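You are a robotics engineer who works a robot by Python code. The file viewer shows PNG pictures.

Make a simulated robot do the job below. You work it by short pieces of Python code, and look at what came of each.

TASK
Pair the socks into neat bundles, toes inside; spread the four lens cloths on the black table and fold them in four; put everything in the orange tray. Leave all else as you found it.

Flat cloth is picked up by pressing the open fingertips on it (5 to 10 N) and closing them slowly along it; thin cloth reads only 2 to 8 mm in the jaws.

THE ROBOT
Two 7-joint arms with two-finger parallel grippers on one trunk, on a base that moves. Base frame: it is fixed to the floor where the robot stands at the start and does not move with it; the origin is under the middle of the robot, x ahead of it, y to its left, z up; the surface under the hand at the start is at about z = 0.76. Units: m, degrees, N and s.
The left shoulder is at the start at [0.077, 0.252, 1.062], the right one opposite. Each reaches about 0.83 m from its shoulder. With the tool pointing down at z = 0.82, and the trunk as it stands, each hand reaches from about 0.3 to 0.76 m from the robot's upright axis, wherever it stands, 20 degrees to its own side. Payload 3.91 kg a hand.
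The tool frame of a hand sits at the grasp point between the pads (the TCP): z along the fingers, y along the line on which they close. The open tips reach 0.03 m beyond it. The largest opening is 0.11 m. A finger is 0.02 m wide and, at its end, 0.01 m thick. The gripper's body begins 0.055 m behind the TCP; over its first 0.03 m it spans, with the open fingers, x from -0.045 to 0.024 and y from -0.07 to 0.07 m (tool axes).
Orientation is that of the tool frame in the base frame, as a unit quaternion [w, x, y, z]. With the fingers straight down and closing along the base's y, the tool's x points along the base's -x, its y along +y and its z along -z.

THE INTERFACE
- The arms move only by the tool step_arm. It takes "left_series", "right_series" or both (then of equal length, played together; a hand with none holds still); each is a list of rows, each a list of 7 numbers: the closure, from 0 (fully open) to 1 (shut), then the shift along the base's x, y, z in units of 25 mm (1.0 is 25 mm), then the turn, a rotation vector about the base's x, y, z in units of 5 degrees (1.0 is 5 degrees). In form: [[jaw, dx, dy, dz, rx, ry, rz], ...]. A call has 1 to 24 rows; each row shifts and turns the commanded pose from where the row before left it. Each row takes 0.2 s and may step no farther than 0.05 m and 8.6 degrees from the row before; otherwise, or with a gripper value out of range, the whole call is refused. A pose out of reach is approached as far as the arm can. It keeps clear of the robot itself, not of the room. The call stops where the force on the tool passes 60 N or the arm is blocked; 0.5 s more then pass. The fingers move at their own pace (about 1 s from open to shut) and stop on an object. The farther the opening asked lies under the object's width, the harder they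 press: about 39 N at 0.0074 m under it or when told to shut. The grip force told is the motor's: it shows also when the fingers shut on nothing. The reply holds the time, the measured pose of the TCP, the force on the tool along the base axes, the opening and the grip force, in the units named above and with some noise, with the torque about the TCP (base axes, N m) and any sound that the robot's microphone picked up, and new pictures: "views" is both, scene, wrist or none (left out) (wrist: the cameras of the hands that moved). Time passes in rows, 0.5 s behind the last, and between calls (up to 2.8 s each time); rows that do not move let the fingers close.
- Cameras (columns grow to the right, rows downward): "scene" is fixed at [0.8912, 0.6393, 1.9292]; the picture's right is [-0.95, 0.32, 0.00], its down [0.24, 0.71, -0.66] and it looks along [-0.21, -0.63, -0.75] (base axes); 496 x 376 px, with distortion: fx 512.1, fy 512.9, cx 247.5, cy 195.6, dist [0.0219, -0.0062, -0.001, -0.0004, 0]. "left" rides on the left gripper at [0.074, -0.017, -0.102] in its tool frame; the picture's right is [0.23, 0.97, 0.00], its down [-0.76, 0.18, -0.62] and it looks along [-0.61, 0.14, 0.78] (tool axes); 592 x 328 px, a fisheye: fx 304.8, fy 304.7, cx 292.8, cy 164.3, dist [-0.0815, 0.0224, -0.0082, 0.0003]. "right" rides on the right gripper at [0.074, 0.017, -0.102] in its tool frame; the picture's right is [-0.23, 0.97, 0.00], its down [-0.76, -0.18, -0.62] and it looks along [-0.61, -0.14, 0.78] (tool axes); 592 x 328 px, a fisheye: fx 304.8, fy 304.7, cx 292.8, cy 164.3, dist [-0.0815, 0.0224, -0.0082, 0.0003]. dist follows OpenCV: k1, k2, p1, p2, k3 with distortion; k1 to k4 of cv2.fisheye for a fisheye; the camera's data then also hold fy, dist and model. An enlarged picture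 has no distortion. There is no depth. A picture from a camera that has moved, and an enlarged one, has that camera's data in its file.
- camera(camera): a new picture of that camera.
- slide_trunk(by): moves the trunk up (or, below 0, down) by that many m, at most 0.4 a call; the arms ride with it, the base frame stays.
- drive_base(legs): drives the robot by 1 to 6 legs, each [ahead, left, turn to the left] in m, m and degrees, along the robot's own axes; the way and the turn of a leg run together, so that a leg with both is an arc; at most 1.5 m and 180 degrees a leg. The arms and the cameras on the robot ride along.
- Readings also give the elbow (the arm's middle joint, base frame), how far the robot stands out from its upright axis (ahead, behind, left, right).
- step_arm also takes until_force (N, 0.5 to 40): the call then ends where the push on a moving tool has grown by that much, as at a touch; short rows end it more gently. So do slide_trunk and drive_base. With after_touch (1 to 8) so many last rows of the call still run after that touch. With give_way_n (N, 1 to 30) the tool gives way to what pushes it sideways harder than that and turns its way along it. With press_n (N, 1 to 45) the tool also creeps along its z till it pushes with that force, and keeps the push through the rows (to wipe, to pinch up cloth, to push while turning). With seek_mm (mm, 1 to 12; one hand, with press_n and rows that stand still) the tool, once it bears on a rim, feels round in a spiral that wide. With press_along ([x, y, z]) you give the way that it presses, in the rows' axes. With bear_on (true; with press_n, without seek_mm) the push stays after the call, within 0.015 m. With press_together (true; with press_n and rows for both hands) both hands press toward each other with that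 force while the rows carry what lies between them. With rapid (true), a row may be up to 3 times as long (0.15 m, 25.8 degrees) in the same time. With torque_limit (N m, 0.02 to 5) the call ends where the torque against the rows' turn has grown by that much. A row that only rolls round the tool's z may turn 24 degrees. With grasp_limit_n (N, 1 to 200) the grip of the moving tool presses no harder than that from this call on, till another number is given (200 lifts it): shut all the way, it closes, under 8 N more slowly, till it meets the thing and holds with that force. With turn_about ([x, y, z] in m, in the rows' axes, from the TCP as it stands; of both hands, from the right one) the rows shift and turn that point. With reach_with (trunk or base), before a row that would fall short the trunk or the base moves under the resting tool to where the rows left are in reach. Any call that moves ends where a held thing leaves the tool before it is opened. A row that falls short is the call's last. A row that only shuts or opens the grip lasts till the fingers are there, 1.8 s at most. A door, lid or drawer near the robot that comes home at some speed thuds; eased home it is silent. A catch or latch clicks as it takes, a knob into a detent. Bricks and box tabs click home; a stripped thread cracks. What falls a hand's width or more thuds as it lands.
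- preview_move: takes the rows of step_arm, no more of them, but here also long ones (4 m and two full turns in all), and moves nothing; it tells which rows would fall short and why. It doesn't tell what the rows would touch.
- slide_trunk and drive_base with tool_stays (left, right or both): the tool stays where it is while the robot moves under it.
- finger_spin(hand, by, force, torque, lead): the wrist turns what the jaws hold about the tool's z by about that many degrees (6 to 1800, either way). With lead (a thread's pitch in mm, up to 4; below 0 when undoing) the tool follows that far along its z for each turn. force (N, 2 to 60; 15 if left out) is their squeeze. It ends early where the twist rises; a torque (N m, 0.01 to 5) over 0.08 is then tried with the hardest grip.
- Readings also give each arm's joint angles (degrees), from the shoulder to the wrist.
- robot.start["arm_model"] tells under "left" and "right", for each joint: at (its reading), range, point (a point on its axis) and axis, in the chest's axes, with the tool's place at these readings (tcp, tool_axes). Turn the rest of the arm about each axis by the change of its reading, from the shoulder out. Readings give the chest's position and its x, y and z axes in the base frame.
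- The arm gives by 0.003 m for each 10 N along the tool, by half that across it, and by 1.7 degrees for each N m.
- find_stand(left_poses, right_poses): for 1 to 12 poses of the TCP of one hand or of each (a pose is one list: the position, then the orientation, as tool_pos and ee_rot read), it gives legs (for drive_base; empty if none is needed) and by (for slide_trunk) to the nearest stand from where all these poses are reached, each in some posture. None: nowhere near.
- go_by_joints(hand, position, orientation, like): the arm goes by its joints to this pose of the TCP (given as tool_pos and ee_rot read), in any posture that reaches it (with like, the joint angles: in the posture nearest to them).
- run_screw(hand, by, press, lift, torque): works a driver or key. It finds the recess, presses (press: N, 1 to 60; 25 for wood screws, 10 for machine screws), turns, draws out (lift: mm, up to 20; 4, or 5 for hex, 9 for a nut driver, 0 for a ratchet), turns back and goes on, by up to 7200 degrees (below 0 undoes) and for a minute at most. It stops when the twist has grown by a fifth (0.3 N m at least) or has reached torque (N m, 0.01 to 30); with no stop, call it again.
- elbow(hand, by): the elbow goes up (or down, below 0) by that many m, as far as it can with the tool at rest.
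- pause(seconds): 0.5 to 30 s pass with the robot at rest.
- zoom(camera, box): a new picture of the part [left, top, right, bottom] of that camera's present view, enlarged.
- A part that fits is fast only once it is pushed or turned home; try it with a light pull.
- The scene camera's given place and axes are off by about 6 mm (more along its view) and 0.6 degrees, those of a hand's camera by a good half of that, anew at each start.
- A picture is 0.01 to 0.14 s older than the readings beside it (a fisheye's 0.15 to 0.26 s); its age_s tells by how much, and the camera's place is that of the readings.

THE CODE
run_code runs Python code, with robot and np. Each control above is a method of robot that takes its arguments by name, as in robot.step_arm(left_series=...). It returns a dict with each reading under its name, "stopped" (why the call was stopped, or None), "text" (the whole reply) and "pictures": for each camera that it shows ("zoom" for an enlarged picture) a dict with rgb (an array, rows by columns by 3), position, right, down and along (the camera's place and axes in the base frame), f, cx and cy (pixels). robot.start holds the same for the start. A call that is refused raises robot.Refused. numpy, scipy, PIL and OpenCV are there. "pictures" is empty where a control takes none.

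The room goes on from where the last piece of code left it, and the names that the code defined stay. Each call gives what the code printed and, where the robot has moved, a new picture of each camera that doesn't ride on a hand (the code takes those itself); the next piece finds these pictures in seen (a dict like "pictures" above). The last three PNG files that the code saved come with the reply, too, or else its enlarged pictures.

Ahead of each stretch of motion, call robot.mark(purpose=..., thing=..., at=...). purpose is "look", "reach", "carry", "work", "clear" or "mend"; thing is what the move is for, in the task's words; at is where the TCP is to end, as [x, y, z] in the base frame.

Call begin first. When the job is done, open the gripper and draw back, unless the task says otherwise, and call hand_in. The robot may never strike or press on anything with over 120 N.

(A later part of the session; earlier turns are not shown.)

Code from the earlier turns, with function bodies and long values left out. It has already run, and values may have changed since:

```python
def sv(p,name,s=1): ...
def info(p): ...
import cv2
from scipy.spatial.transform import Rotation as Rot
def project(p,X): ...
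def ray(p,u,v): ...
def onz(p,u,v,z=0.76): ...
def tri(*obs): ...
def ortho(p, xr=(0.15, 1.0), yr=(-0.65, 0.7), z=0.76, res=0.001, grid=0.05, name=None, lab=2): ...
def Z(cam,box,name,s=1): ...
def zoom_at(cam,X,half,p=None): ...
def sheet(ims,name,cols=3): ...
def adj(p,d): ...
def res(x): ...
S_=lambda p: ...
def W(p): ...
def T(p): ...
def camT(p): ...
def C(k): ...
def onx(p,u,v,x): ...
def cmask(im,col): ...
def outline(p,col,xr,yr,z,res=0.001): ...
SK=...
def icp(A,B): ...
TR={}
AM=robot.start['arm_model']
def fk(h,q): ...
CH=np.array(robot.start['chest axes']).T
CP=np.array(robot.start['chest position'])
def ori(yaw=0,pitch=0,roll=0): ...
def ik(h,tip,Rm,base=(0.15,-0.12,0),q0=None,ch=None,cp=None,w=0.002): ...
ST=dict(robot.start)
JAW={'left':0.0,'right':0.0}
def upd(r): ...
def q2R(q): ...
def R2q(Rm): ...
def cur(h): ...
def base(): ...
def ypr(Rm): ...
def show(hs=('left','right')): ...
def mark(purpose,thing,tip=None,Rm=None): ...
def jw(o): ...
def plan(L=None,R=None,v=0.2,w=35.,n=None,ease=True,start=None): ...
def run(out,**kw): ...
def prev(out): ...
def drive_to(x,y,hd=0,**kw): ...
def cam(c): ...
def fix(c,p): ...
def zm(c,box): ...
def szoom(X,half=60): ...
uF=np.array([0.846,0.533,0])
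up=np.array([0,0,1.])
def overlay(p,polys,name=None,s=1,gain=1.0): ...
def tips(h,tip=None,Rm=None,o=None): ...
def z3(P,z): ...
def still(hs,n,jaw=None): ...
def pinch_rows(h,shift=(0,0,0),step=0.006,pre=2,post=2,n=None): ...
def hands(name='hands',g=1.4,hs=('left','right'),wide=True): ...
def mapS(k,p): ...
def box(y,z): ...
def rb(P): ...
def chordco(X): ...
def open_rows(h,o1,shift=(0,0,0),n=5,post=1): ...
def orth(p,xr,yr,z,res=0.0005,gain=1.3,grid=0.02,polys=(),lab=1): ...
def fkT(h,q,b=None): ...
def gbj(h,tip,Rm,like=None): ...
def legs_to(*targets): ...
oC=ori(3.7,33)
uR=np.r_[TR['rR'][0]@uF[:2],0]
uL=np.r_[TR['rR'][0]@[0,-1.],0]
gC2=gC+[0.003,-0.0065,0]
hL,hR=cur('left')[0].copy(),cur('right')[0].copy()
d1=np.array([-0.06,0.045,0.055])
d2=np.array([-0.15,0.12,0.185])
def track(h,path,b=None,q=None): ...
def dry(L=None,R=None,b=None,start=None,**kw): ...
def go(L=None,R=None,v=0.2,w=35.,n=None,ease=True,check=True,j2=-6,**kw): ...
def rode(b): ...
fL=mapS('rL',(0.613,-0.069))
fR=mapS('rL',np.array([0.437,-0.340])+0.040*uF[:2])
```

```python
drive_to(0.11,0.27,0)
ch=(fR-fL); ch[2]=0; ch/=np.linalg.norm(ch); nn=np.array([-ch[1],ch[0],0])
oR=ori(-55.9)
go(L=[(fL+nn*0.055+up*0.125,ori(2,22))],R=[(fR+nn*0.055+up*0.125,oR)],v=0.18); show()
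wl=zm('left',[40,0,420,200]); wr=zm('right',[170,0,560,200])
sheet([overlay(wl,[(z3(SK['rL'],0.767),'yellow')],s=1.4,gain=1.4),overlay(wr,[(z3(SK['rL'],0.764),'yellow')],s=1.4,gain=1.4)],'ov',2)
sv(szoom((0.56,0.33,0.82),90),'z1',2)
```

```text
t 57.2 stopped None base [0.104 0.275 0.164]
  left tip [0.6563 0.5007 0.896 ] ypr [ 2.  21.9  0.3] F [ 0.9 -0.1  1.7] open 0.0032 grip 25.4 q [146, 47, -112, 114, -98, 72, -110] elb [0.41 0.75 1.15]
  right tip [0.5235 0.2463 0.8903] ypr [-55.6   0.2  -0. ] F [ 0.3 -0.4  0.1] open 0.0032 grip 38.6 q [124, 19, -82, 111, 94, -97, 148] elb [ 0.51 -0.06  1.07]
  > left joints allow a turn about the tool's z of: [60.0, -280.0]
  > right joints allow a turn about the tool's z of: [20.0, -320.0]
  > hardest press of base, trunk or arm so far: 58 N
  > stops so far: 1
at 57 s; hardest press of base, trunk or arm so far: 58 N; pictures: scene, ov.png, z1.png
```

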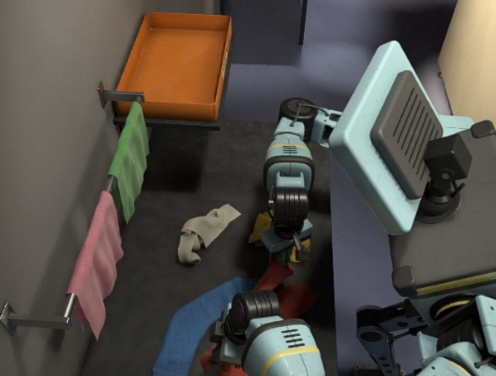

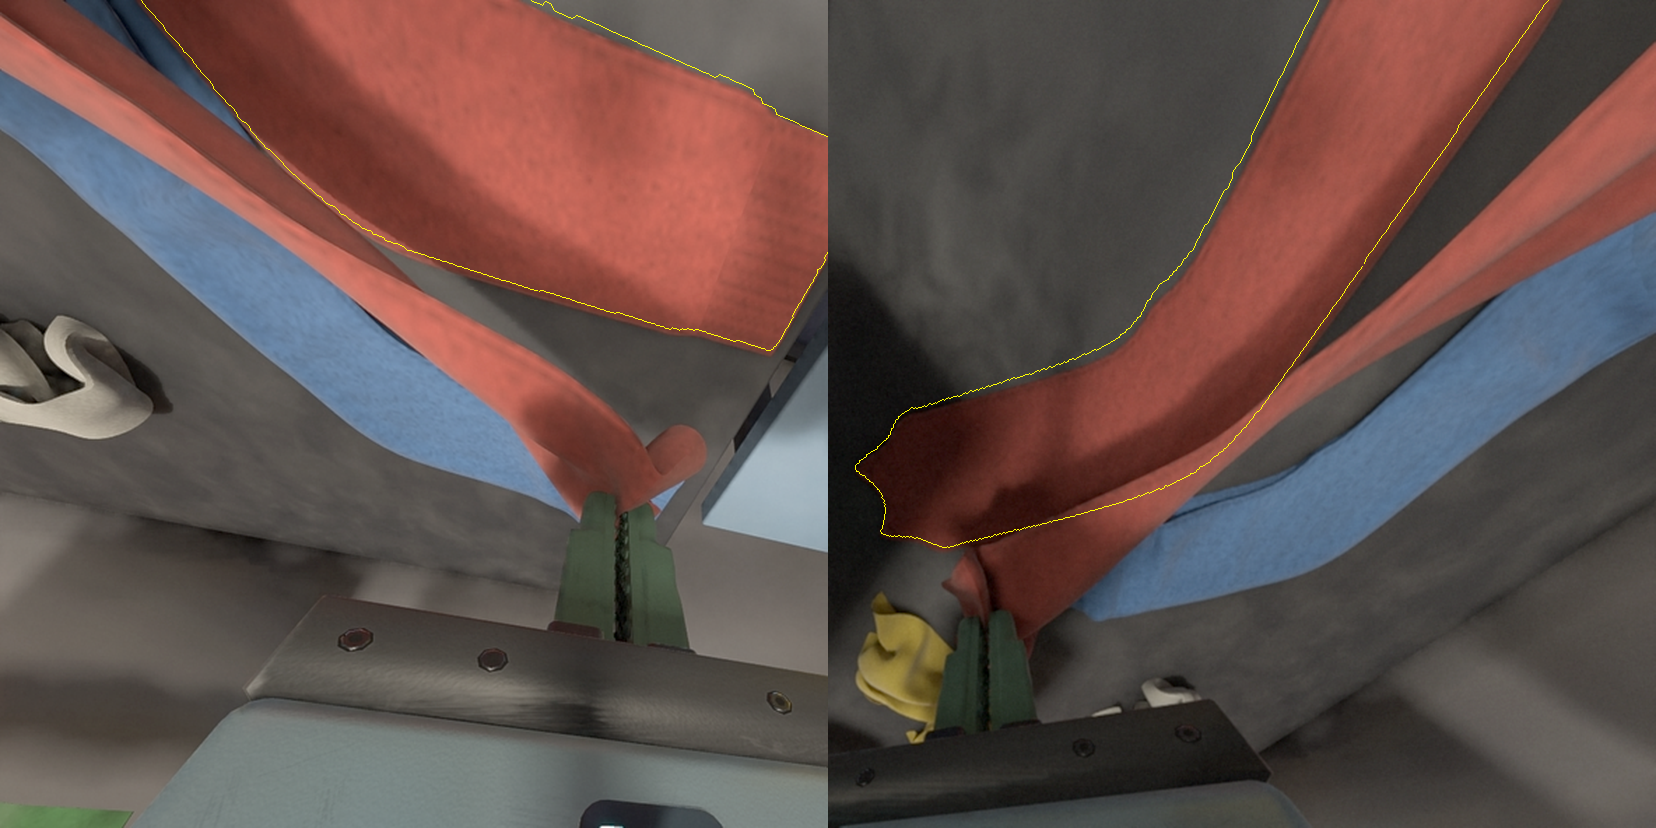

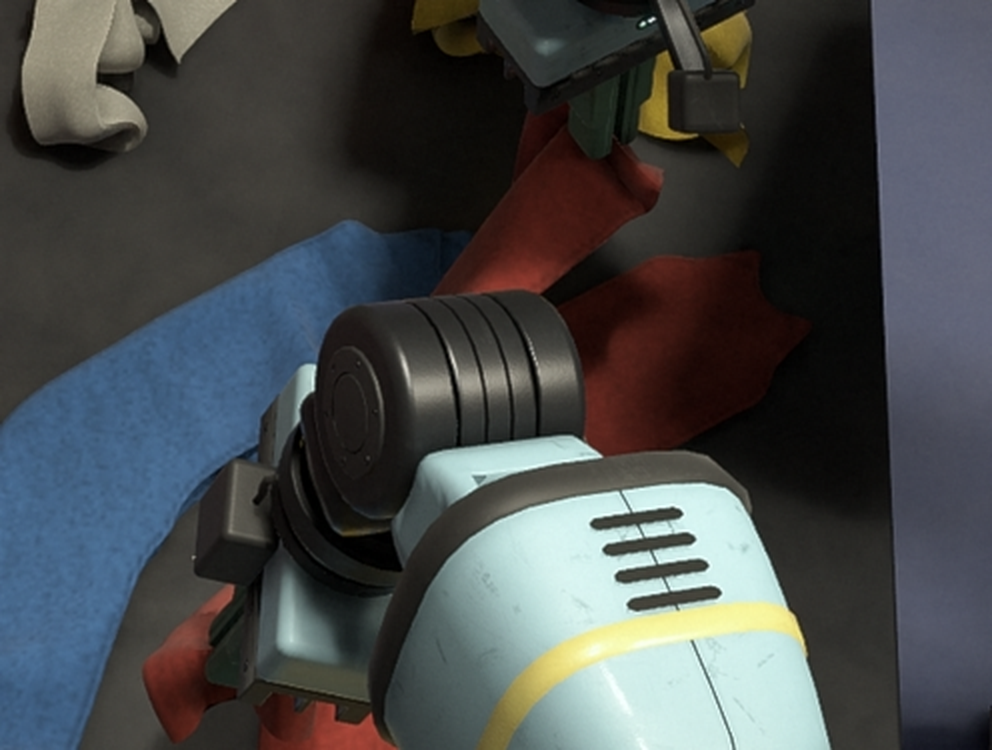

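```python
a0=cur('left')[0]
for nm,u,v in [('heel low',290,170),('heel low2',200,100),('inner edge',230,160)]:
    print(nm,[chordco(onz(wl,u/1.4,v/1.4,z)).tolist() for z in(0.87,0.83,0.81,0.79)])
print('target heel',chordco(np.r_[mapS('rL',(0.645,-0.24))[:2],0.767]))
```

```text
heel low [[0.114, -0.013, -0.026], [0.127, 0.014, -0.066], [0.134, 0.027, -0.086], [0.141, 0.041, -0.106]]
heel low2 [[0.13, -0.012, -0.026], [0.148, 0.014, -0.066], [0.158, 0.028, -0.086], [0.167, 0.041, -0.106]]
inner edge [[0.125, -0.005, -0.026], [0.142, 0.024, -0.066], [0.15, 0.039, -0.086], [0.159, 0.054, -0.106]]
target heel [ 0.133  0.058 -0.129]
at 57 s; hardest press of base, trunk or arm so far: 58 N; pictures: none, as the robot has not moved
```

```python
pts=[(0.069,0.103),(0.044,0.068),(0.018,0.034),(0.001,0.007)]
oo=[0.0,0.002,0.006,0.003]
go(L=[(fL+nn*a+up*h+[0,e,0],ori(2,p)) for (a,h),p,e in zip(pts,(22,22,22,22),oo)],R=[(fR+nn*a+up*h,oR) for a,h in pts],v=0.08); show()
wl=zm('left',[40,0,420,200]); wr=zm('right',[170,0,560,200])
pp=[(t,'red') for t in tips('right')+tips('left')]
sheet([orth(wr,(0.39,0.71),(0.2,0.58),0.765,polys=pp,gain=1.6),orth(wl,(0.39,0.71),(0.2,0.58),0.769,polys=pp)],'ov',2)
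hands()
```

```text
t 60.3 stopped None base [0.104 0.275 0.164]
  left tip [0.6089 0.5276 0.7779] ypr [ 1.9 21.9 -0.3] F [0.6 0.1 2.5] open 0.0032 grip 25.5 q [135, 54, -119, 124, -118, 64, -101] elb [0.39 0.78 1.09]
  right tip [0.4752 0.2701 0.7724] ypr [-56.3  -0.    0. ] F [ 0.2 -0.2  0.3] open 0.0032 grip 39.5 q [113, 16, -93, 116, 79, -89, 158] elb [ 0.51 -0.04  1.  ]
  > left joints allow a turn about the tool's z of: [80.0, -290.0]
  > right joints allow a turn about the tool's z of: [20.0, -330.0]
  > hardest press of base, trunk or arm so far: 58 N
  > stops so far: 1
at 60 s; hardest press of base, trunk or arm so far: 58 N; pictures: scene, ov.png, hands.png
```

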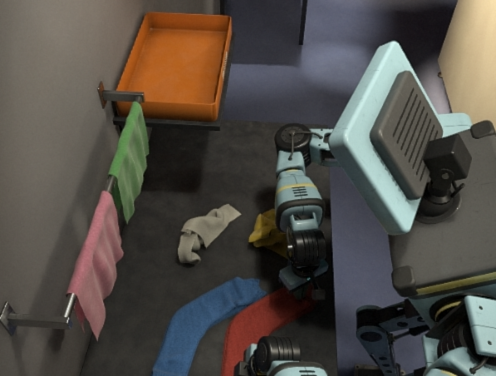

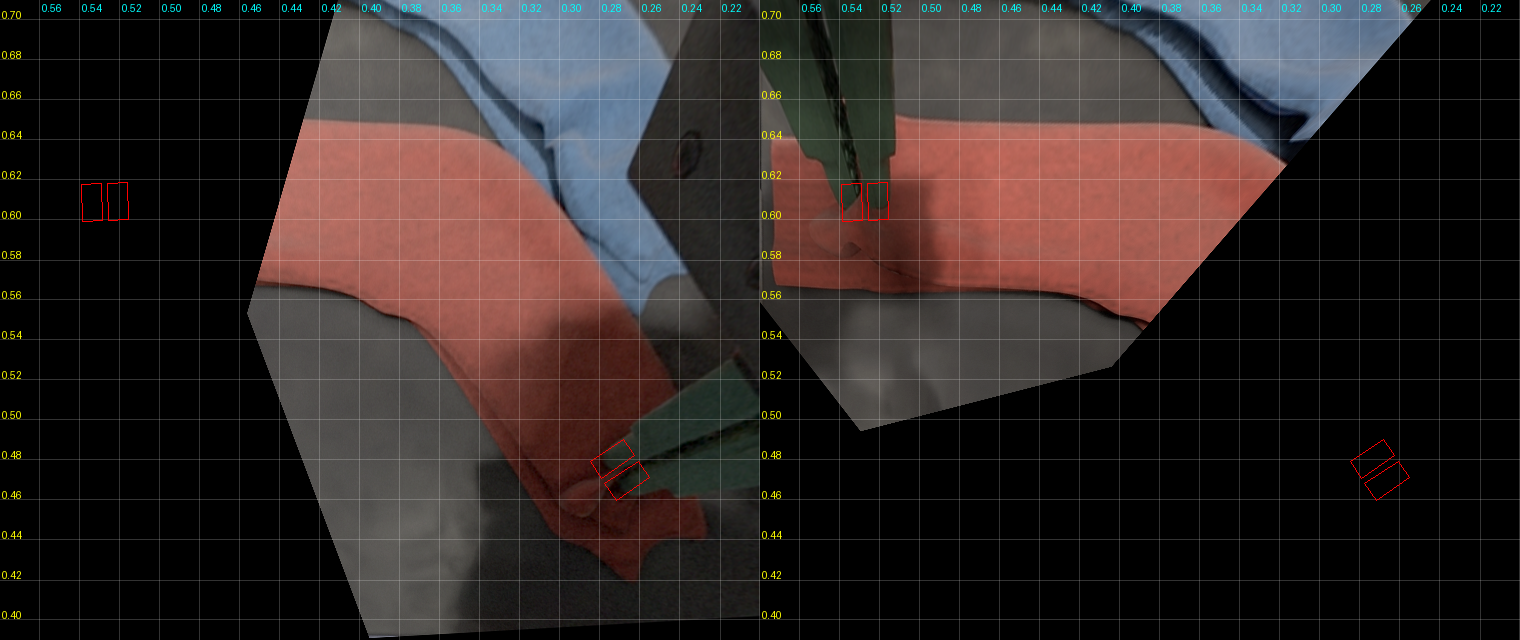

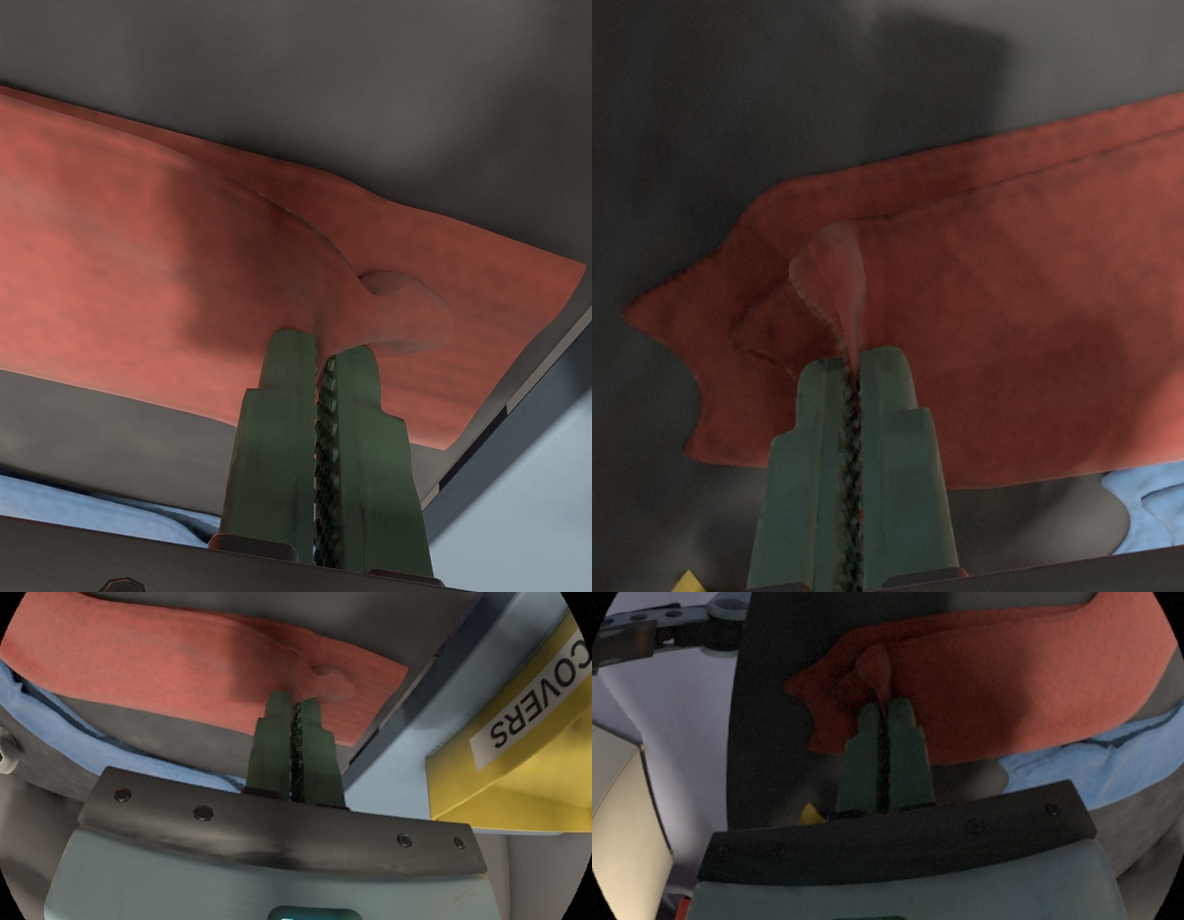

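```python
pL,pR=cur('left')[0],cur('right')[0]
uF2=np.r_[TR['rL'][0]@uF[:2],0]
go(L=[(pL+[-0.002,0,-0.004],)],R=[(pR+0.004*np.array([-0.55,0.83,0])-up*0.006,)],n=2)
rl=np.r_[still(['left'],3)['left'],open_rows('left',0.036,(0,0.016,0),n=4)]; rr=np.r_[still(['right'],3)['right'],open_rows('right',0.036,-0.016*uF2,n=4)]
print(prev({'left':rl,'right':rr}))
run({'left':rl,'right':rr},press_n=4,press_along=[0,0,-1]); show()
hands()
```

```text
every row is in reach
t 63.0 stopped None base [0.104 0.275 0.164]
  left tip [0.6072 0.5441 0.7738] ypr [ 1.9 22.  -0.4] F [ 0.5 -0.2  2. ] open 0.0356 grip 0.1 q [134, 57, -120, 124, -119, 63, -103] elb [0.38 0.79 1.09]
  right tip [0.4598 0.2652 0.7663] ypr [-56.1  -0.    0. ] F [0.6 0.3 0.8] open 0.0356 grip 0.1 q [112, 16, -94, 119, 78, -89, 160] elb [ 0.51 -0.04  1.  ]
  > left joints allow a turn about the tool's z of: [80.0, -290.0]
  > right joints allow a turn about the tool's z of: [10.0, -330.0]
  > hardest press of base, trunk or arm so far: 58 N
  > stops so far: 1
at 63 s; hardest press of base, trunk or arm so far: 58 N; pictures: scene, hands.png
```

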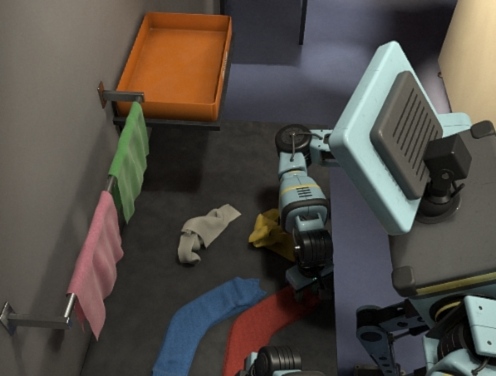

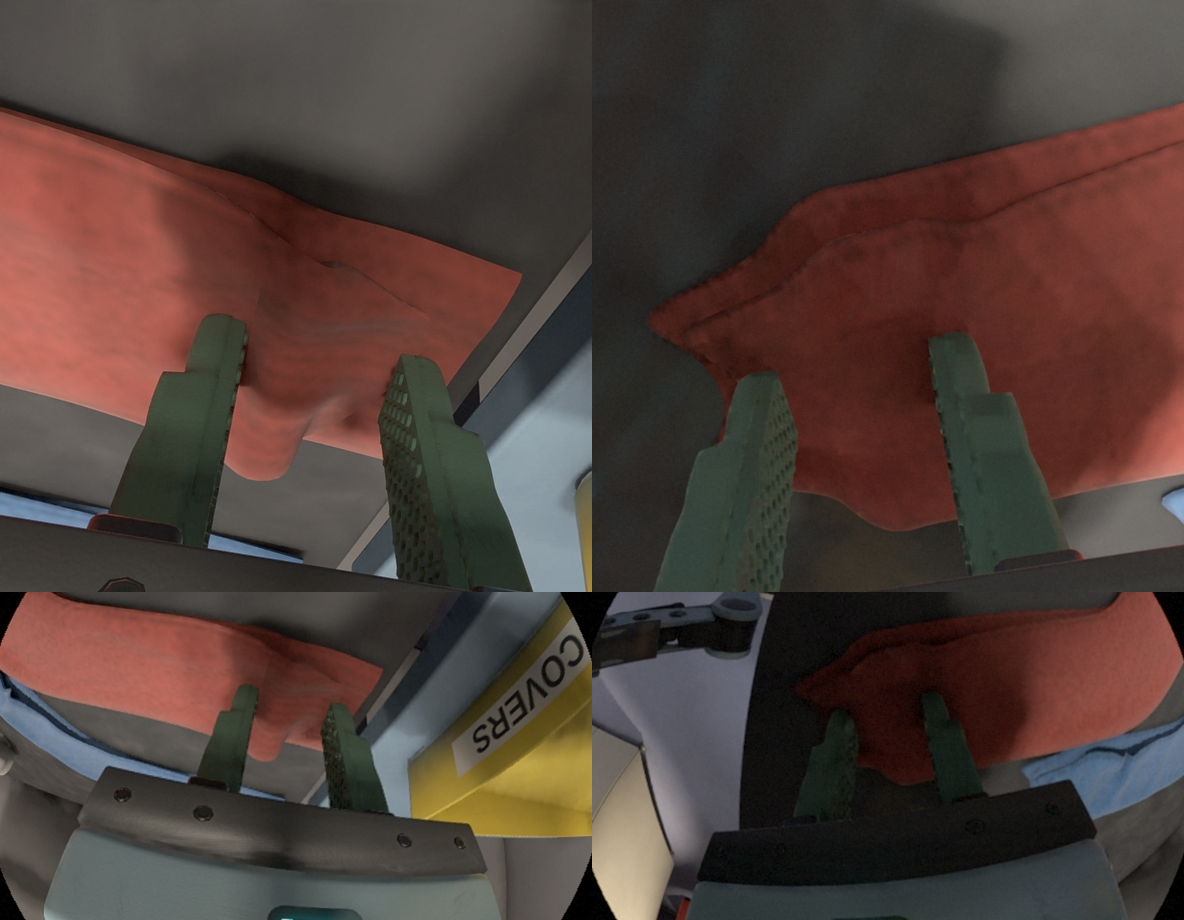

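```python
pL,pR=cur('left')[0],cur('right')[0]
gT=np.array([0.441,0.251,0.7695])+0.029*uF2; oT=ori(-56)
mark('reach','red socks',gT,oT)
L=[(pL+up*0.025,),((0.57,0.47,0.86),ori(-15,12),0.04),(gT+[0.01,0.025,0.06],oT),(gT+up*0.035,oT)]
R=[(pR+up*0.025,),((0.46,0.16,0.88),ori(-40)),((0.48,0.03,0.92),ori(-10)),((0.48,0.0,0.93),ori(0))]
dry(L=L,R=R); go(L=L,R=R,v=0.2); show()
wl=zm('left',[100,0,440,200])
sheet([orth(wl,(0.39,0.62),(0.18,0.42),0.769,polys=[(t,'red') for t in tips('left')],gain=1.6,res=0.0004),overlay(wl,[(t,'white') for t in tips('left',gT)],gain=1.6)],'ov',2)
```

```text
left rows 14 err 0.0001 min [134, 10, -120, 117, -119, 62, -134] max [144, 58, -107, 126, -83, 72, -103] end [135, 10, -108, 117, -86, 70, -132] elb [0.51 0.56 1.13] wr [0.46 0.27 1.02]
right rows 14 err 0.0001 min [111, 16, -94, 119, 77, -103, 69] max [123, 65, -72, 135, 103, -89, 160] end [123, 65, -72, 133, 103, -103, 69] elb [ 0.35 -0.27  1.07] wr [0.48 0.   1.15]
t 66.3 stopped None base [0.104 0.275 0.164]
  left tip [0.4648 0.2666 0.8042] ypr [-56.    0.1   0.1] F [ 0.  -0.1  0.2] open 0.0397 grip 0.0 q [136, 10, -108, 117, -85, 70, -132] elb [0.51 0.55 1.13]
  right tip [ 0.4798 -0.0005  0.9303] ypr [-0.1 -0.1 -0. ] F [-0.2  0.1 -0.3] open 0.0356 grip 0.1 q [123, 65, -72, 133, 104, -104, 70] elb [ 0.35 -0.27  1.07]
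  > left joints allow a turn about the tool's z of: [40.0, -320.0]
  > right joints allow a turn about the tool's z of: [100.0, -240.0]
  > hardest press of base, trunk or arm so far: 58 N
  > stops so far: 1
at 66 s; hardest press of base, trunk or arm so far: 58 N; pictures: scene, ov.png
```

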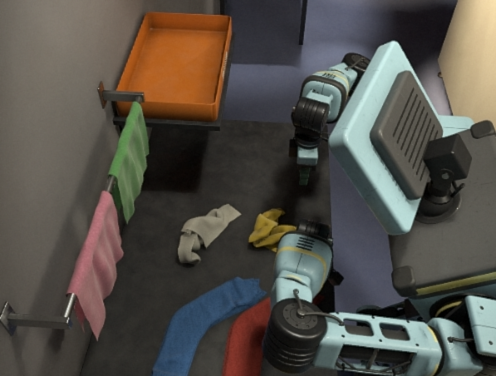

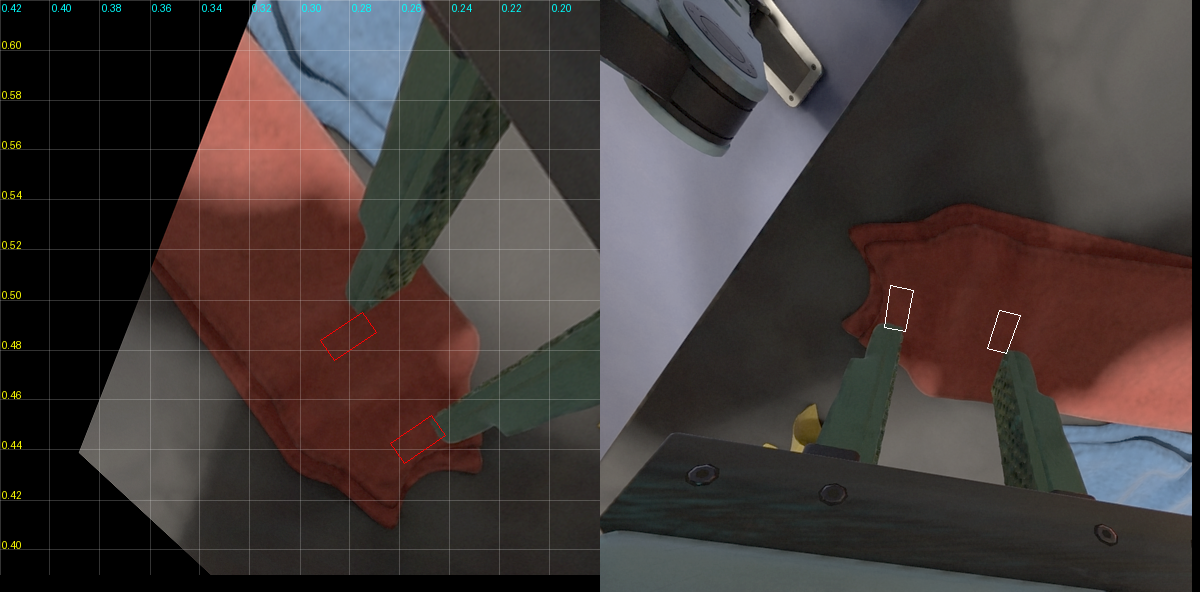

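```python
def pinch(hs,shift=None,f=7.5,pre=5,n=None,along=(0,0,-1)):
    shift=shift or {}
    n=n or max(max(3,int(round(((1-JAW[h])*0.11-0.009)/0.006))) for h in hs)
    out={h:pinch_rows(h,shift.get(h,(0,0,0)),pre=pre,n=n) for h in hs}
    t=prev(out)
    if t.strip()!='every row is in reach': raise RuntimeError(t)
    return run(out,press_n=f,press_along=list(along))
gT=gT-0.003*uF2
go(L=[(gT+up*0.001,)],v=0.07); show(['left'])
mark('work','red socks',gT+0.016*uF2,oT)
pinch(['left'],{'left':0.016*uF2}); show(['left']); hands(hs=('left',))
```

```text
t 67.8 stopped None base [0.104 0.275 0.164]
  left tip [0.4627 0.2653 0.7709] ypr [-55.9   0.1   0.1] F [ 0.2 -0.1  0. ] open 0.0397 grip 0.1 q [132, 8, -111, 116, -90, 68, -130] elb [0.51 0.55 1.1 ]
  > left joints allow a turn about the tool's z of: [40.0, -300.0]
  > hardest press of base, trunk or arm so far: 58 N
  > stops so far: 1
t 70.5 stopped None base [0.104 0.275 0.164]
  left tip [0.4744 0.2737 0.7677] ypr [-55.9   0.2  -0. ] F [-1.4 -1.   7.2] open 0.0032 grip 39.2 q [132, 10, -112, 115, -90, 68, -133] elb [0.51 0.56 1.1 ]
  > left joints allow a turn about the tool's z of: [30.0, -300.0]
  > hardest press of base, trunk or arm so far: 58 N
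  > stops so far: 1
at 71 s; hardest press of base, trunk or arm so far: 58 N; pictures: scene, hands.png
```

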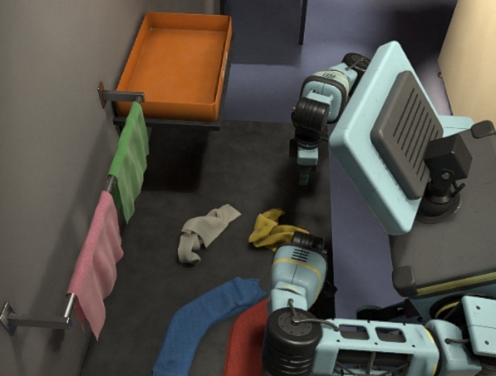

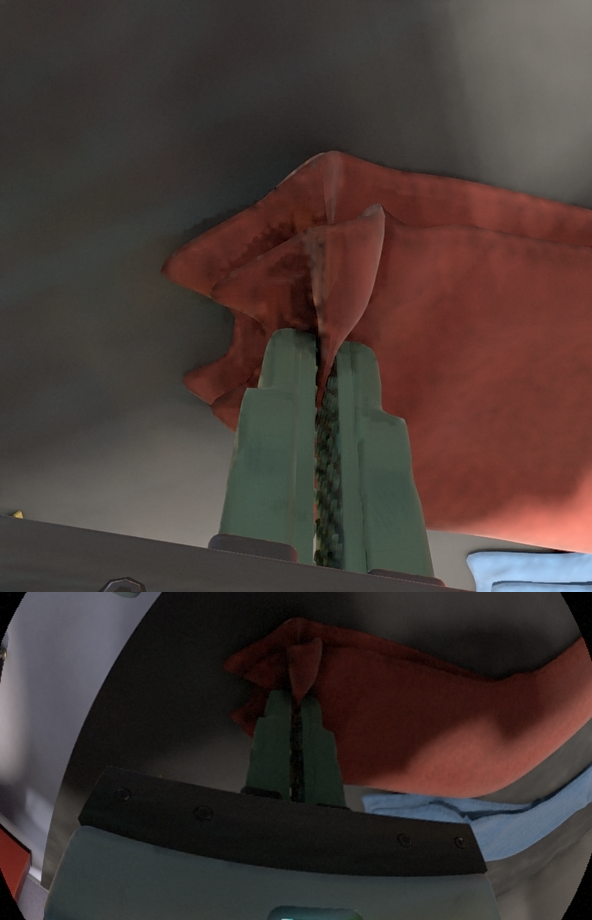

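```python
G0=cur('left')[0].copy(); F1=np.array([0.579,0.353,G0[2]]); dr=np.array([0.17,0.985,0]); Lf=np.linalg.norm(F1-G0); G1=F1+(Lf-0.014)*dr; print(Lf,G1)
mark('work','red socks',G1+up*0.015,ori(-10,0,-30))
go(L=[(G0+(F1-G0)*0.3+up*0.05,ori(-50)),(G0+(F1-G0)*0.85+up*0.098,ori(-36,0,-10))],v=0.12); show(['left'])
hands(hs=('left',)); sv(zm('right',[330,0,590,200]),'z1',1.5)
```

```text
0.131314336372709 [0.5989 0.4686 0.7677]
t 72.9 stopped None base [0.104 0.275 0.164]
  left tip [0.5644 0.3418 0.8627] ypr [-36.   -0.3  -9.9] F [ 0.1  0.  -0.6] open 0.0032 grip 39.1 q [137, 28, -104, 105, -71, 74, -143] elb [0.48 0.66 1.13]
  > left joints allow a turn about the tool's z of: [30.0, -340.0]
  > hardest press of base, trunk or arm so far: 58 N
  > stops so far: 1
at 73 s; hardest press of base, trunk or arm so far: 58 N; pictures: scene, hands.png, z1.png
```

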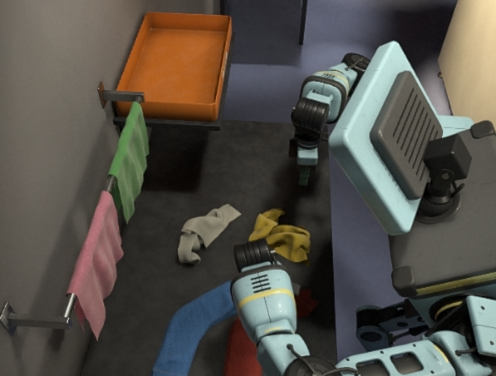

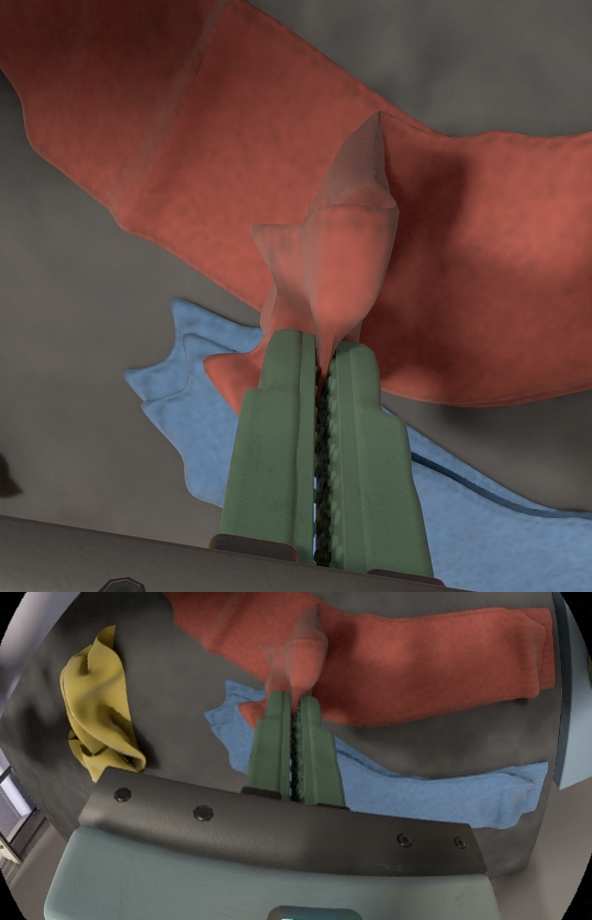

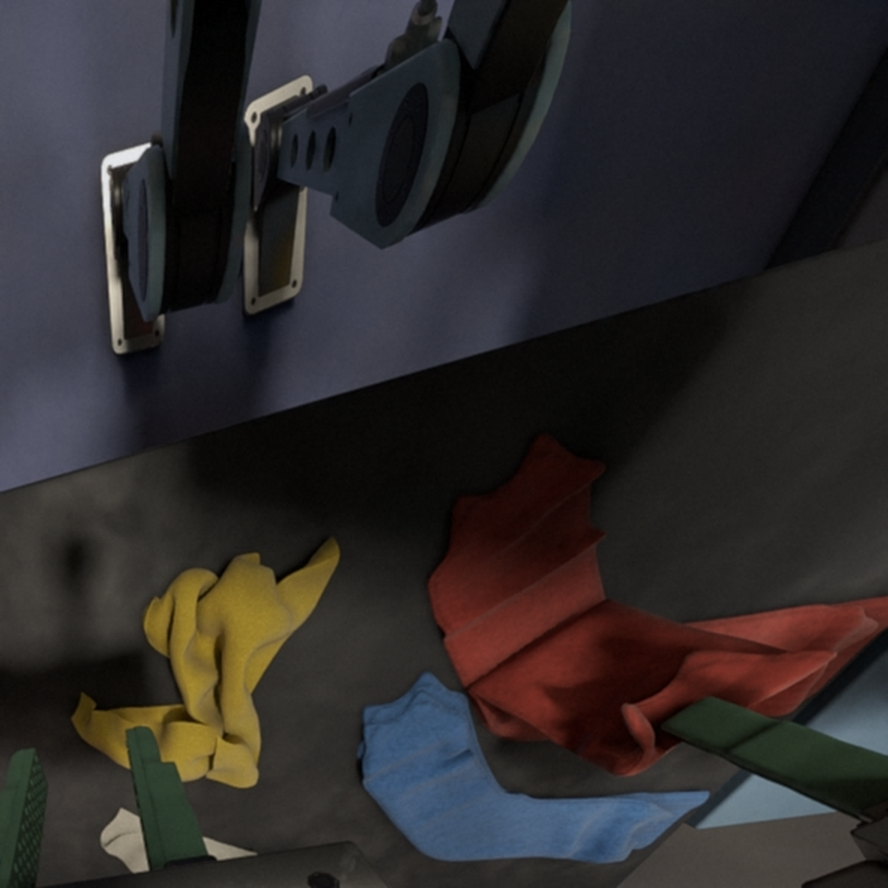

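```python
G1b=F1+(Lf-0.010)*dr
go(L=[(F1+dr*0.06+up*0.078,ori(-20,0,-22)),(G1b+up*0.016,ori(-10,0,-32))],v=0.12); show(['left'])
hands(hs=('left',)); sv(zm('right',[400,0,560,130]),'z1',1.5)
```

```text
t 75.2 stopped None base [0.104 0.275 0.164]
  left tip [0.6002 0.4722 0.7832] ypr [-10.1   0.3 -31.8] F [ 0.4  1.3 -0.2] open 0.0032 grip 39.5 q [120, 55, -102, 101, -65, 59, -155] elb [0.39 0.78 1.04]
  > left joints allow a turn about the tool's z of: [20.0, -350.0]
  > hardest press of base, trunk or arm so far: 58 N
  > stops so far: 1
at 75 s; hardest press of base, trunk or arm so far: 58 N; pictures: scene, hands.png, z1.png
```

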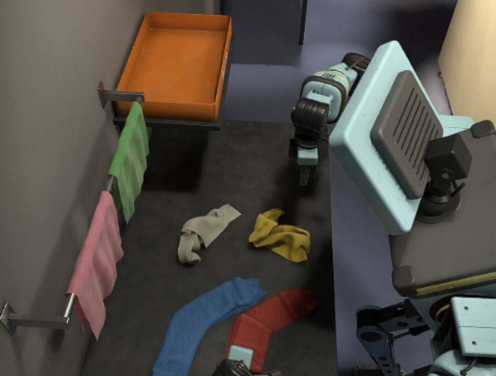

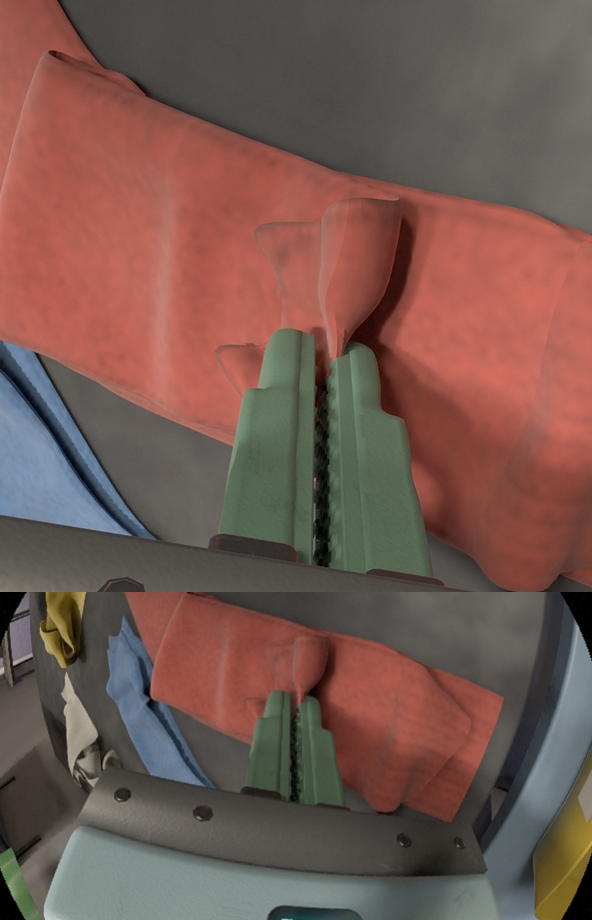

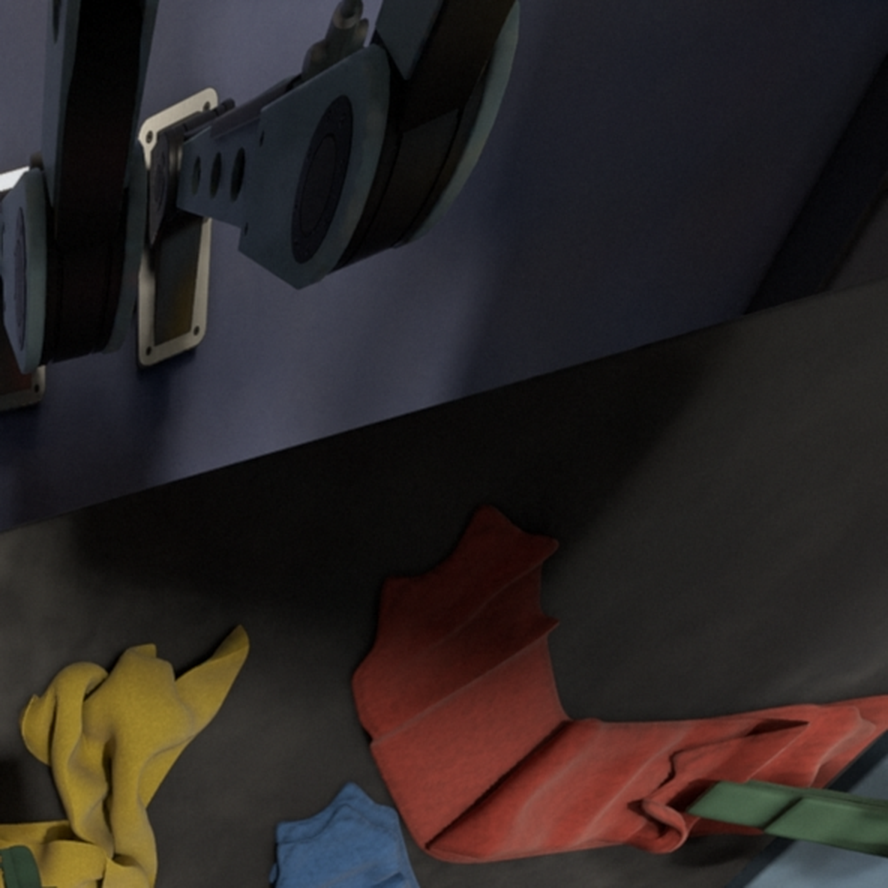

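```python
ps=szoom((0.52,0.32,0.77),60)
orth(ps,(0.39,0.68),(0.2,0.5),0.767,gain=1.6,res=0.0004).save('z1.png')
pL=cur('left')[0]
gT=np.array([0.445,0.259,0.767])+0.027*uF2
mark('reach','red socks',gT,oT)
L=[(pL+dr*0.004,None,0.022),(pL+dr*0.035+up*0.006,),(pL+dr*0.03+up*0.05,ori(-14,0,-24),0.036),((0.53,0.36,0.85),ori(-42,0,-5)),(gT+up*0.035,oT)]
go(L=L,v=0.18); show(['left'])
wl=zm('left',[100,0,560,200])
sheet([orth(wl,(0.39,0.66),(0.2,0.56),0.767,polys=[(t,'red') for t in tips('left')],gain=1.6,res=0.0004),overlay(wl,[(t,'white') for t in tips('left',gT)],gain=1.6)],'ov',2)
```

```text
t 78.4 stopped None base [0.104 0.275 0.164]
  left tip [0.4667 0.2743 0.8022] ypr [-56.   -0.2   0. ] F [ 0.1 -0.2  0.1] open 0.0362 grip 0.0 q [134, 12, -107, 118, -86, 72, -132] elb [0.51 0.57 1.11]
  > left joints allow a turn about the tool's z of: [40.0, -330.0]
  > hardest press of base, trunk or arm so far: 58 N
  > stops so far: 1
at 78 s; hardest press of base, trunk or arm so far: 58 N; pictures: scene, z1.png, ov.png
```

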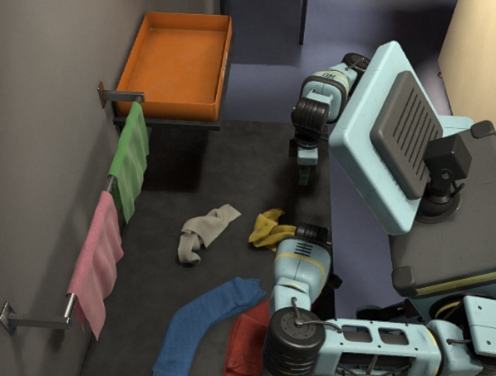

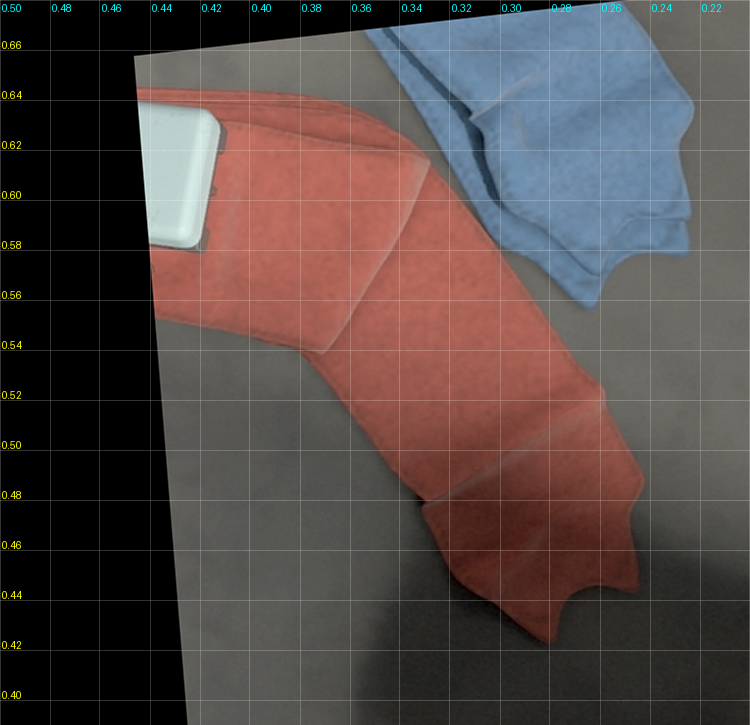

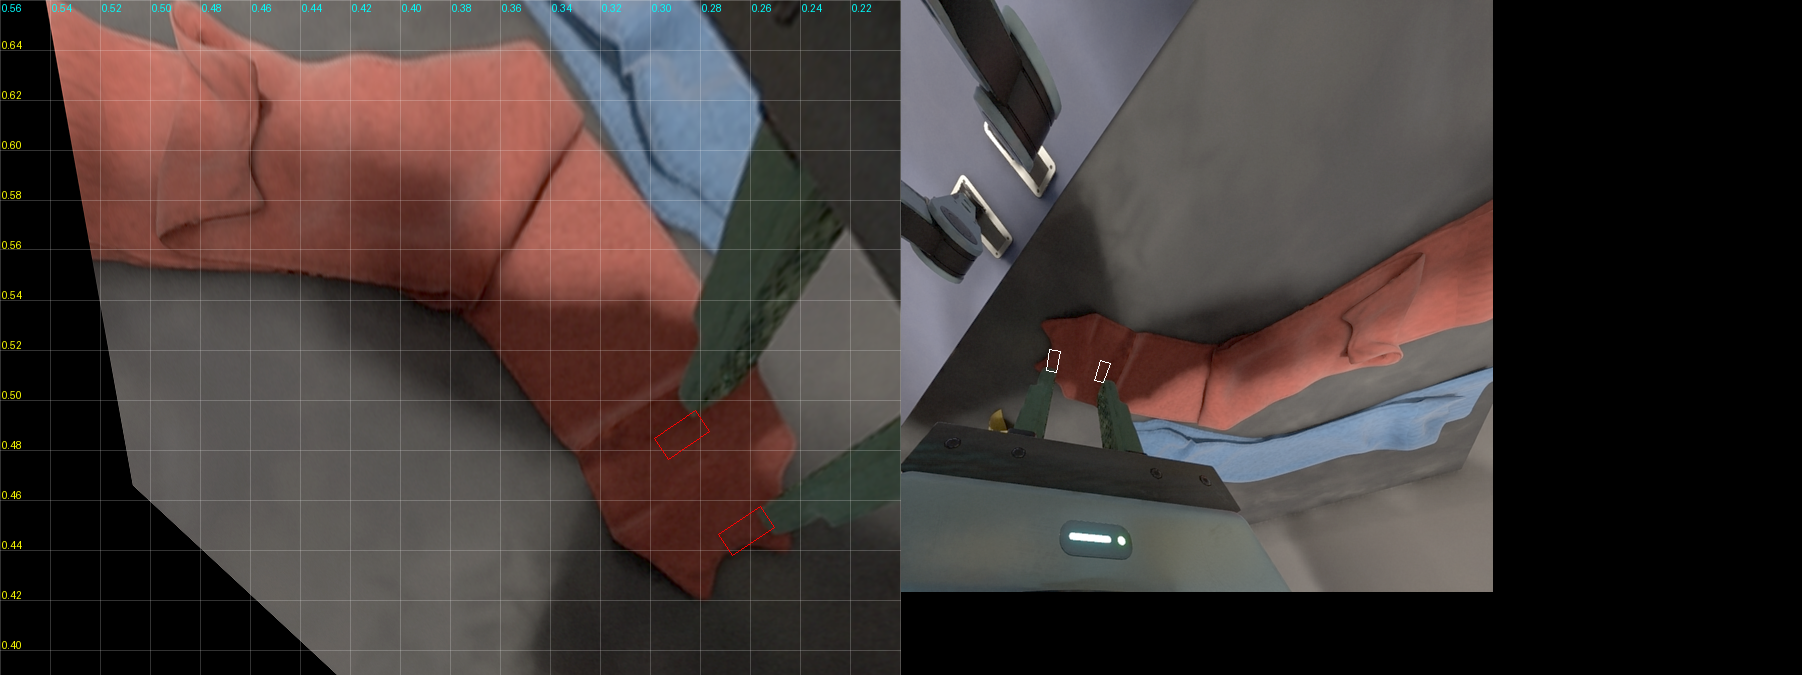

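```python
gT=np.array([0.443,0.268,0.7665])+0.035*uF2
go(L=[(gT+up*0.002,None,0.054)],v=0.07)
mark('work','red socks',(0.596,0.44,0.79),ori(-10,0,-30))
pinch(['left'],{'left':0.022*uF2}); show(['left'])
G0=cur('left')[0].copy(); F1=np.array([0.575,0.349,G0[2]]); dr=np.array([0.17,0.985,0]); Lf=np.linalg.norm(F1-G0)+0.008; G1=F1+(Lf-0.012)*dr; print(Lf,G1)
go(L=[(G0+(F1-G0)*0.3+up*0.04,ori(-50)),(G0+(F1-G0)*0.85+up*0.078,ori(-36,0,-10)),(F1+dr*0.05+up*0.066,ori(-20,0,-22)),(G1+up*0.022,ori(-10,0,-32))],v=0.12); show(['left'])
hands(hs=('left',)); sv(zm('right',[400,0,560,130]),'z1',1.5)
```

```text
t 83.2 stopped None base [0.104 0.275 0.164]
  left tip [0.4901 0.299  0.7658] ypr [-55.9   0.3  -0.2] F [-1.5 -0.8  7.3] open 0.0038 grip 30.3 q [130, 16, -111, 116, -92, 70, -137] elb [0.51 0.59 1.09]
  > left joints allow a turn about the tool's z of: [30.0, -310.0]
  > hardest press of base, trunk or arm so far: 58 N
  > stops so far: 1
0.10656452533708857 [0.5911 0.4421 0.7658]
t 86.2 stopped None base [0.104 0.275 0.164]
  left tip [0.5909 0.4437 0.7847] ypr [-10.2  -0.1 -31.9] F [ 0.6  1.  -0.3] open 0.0038 grip 29.4 q [120, 53, -102, 104, -67, 58, -149] elb [0.4  0.77 1.04]
  > left joints allow a turn about the tool's z of: [20.0, -340.0]
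  > hardest press of base, trunk or arm so far: 58 N
  > stops so far: 1
at 87 s; hardest press of base, trunk or arm so far: 58 N; pictures: scene, hands.png, z1.png
```

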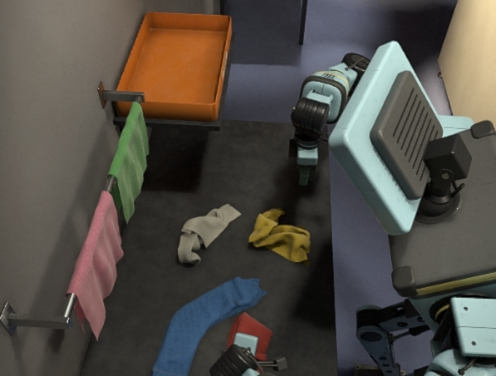

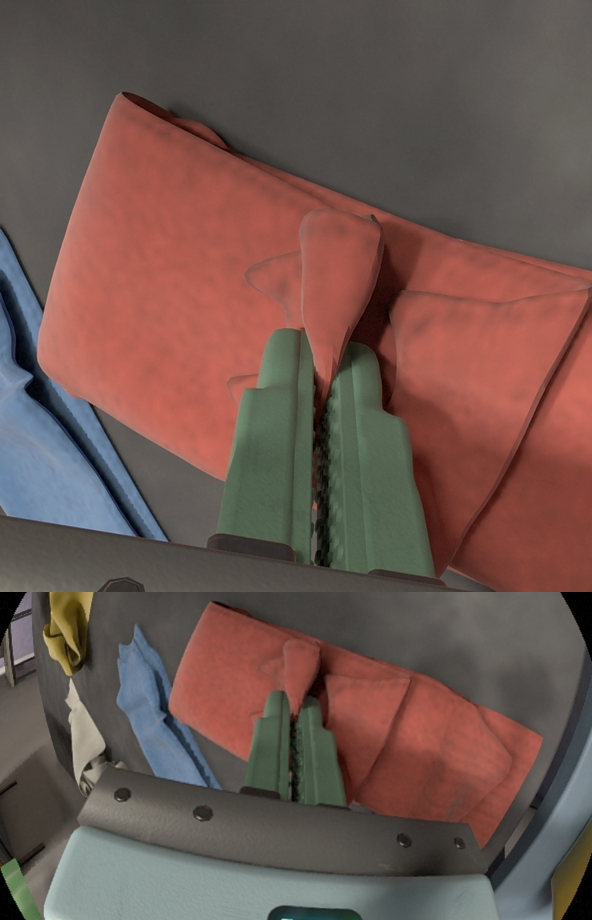

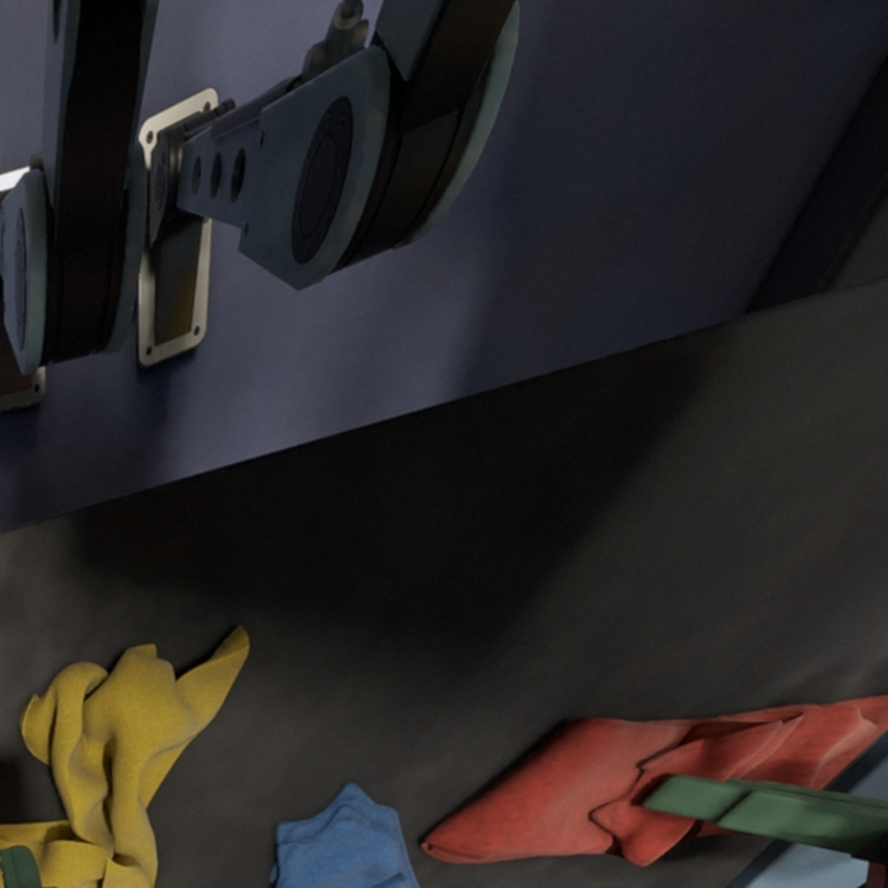

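```python
wl=zm('left',[380,20,560,260]); overlay(wl,[(np.array([[x,y,z] for x in(0.5,0.6,0.7,0.8)]),c) for y,z,c in[(0.582,0.764,'yellow')]],'z1',s=1.5,gain=1.4)
print(wl['position'], C('lL')['position'])
```

```text
[0.5284 0.5108 0.9051] [0.3476 0.1679 1.3709]
at 87 s; hardest press of base, trunk or arm so far: 58 N; pictures: z1.png
```

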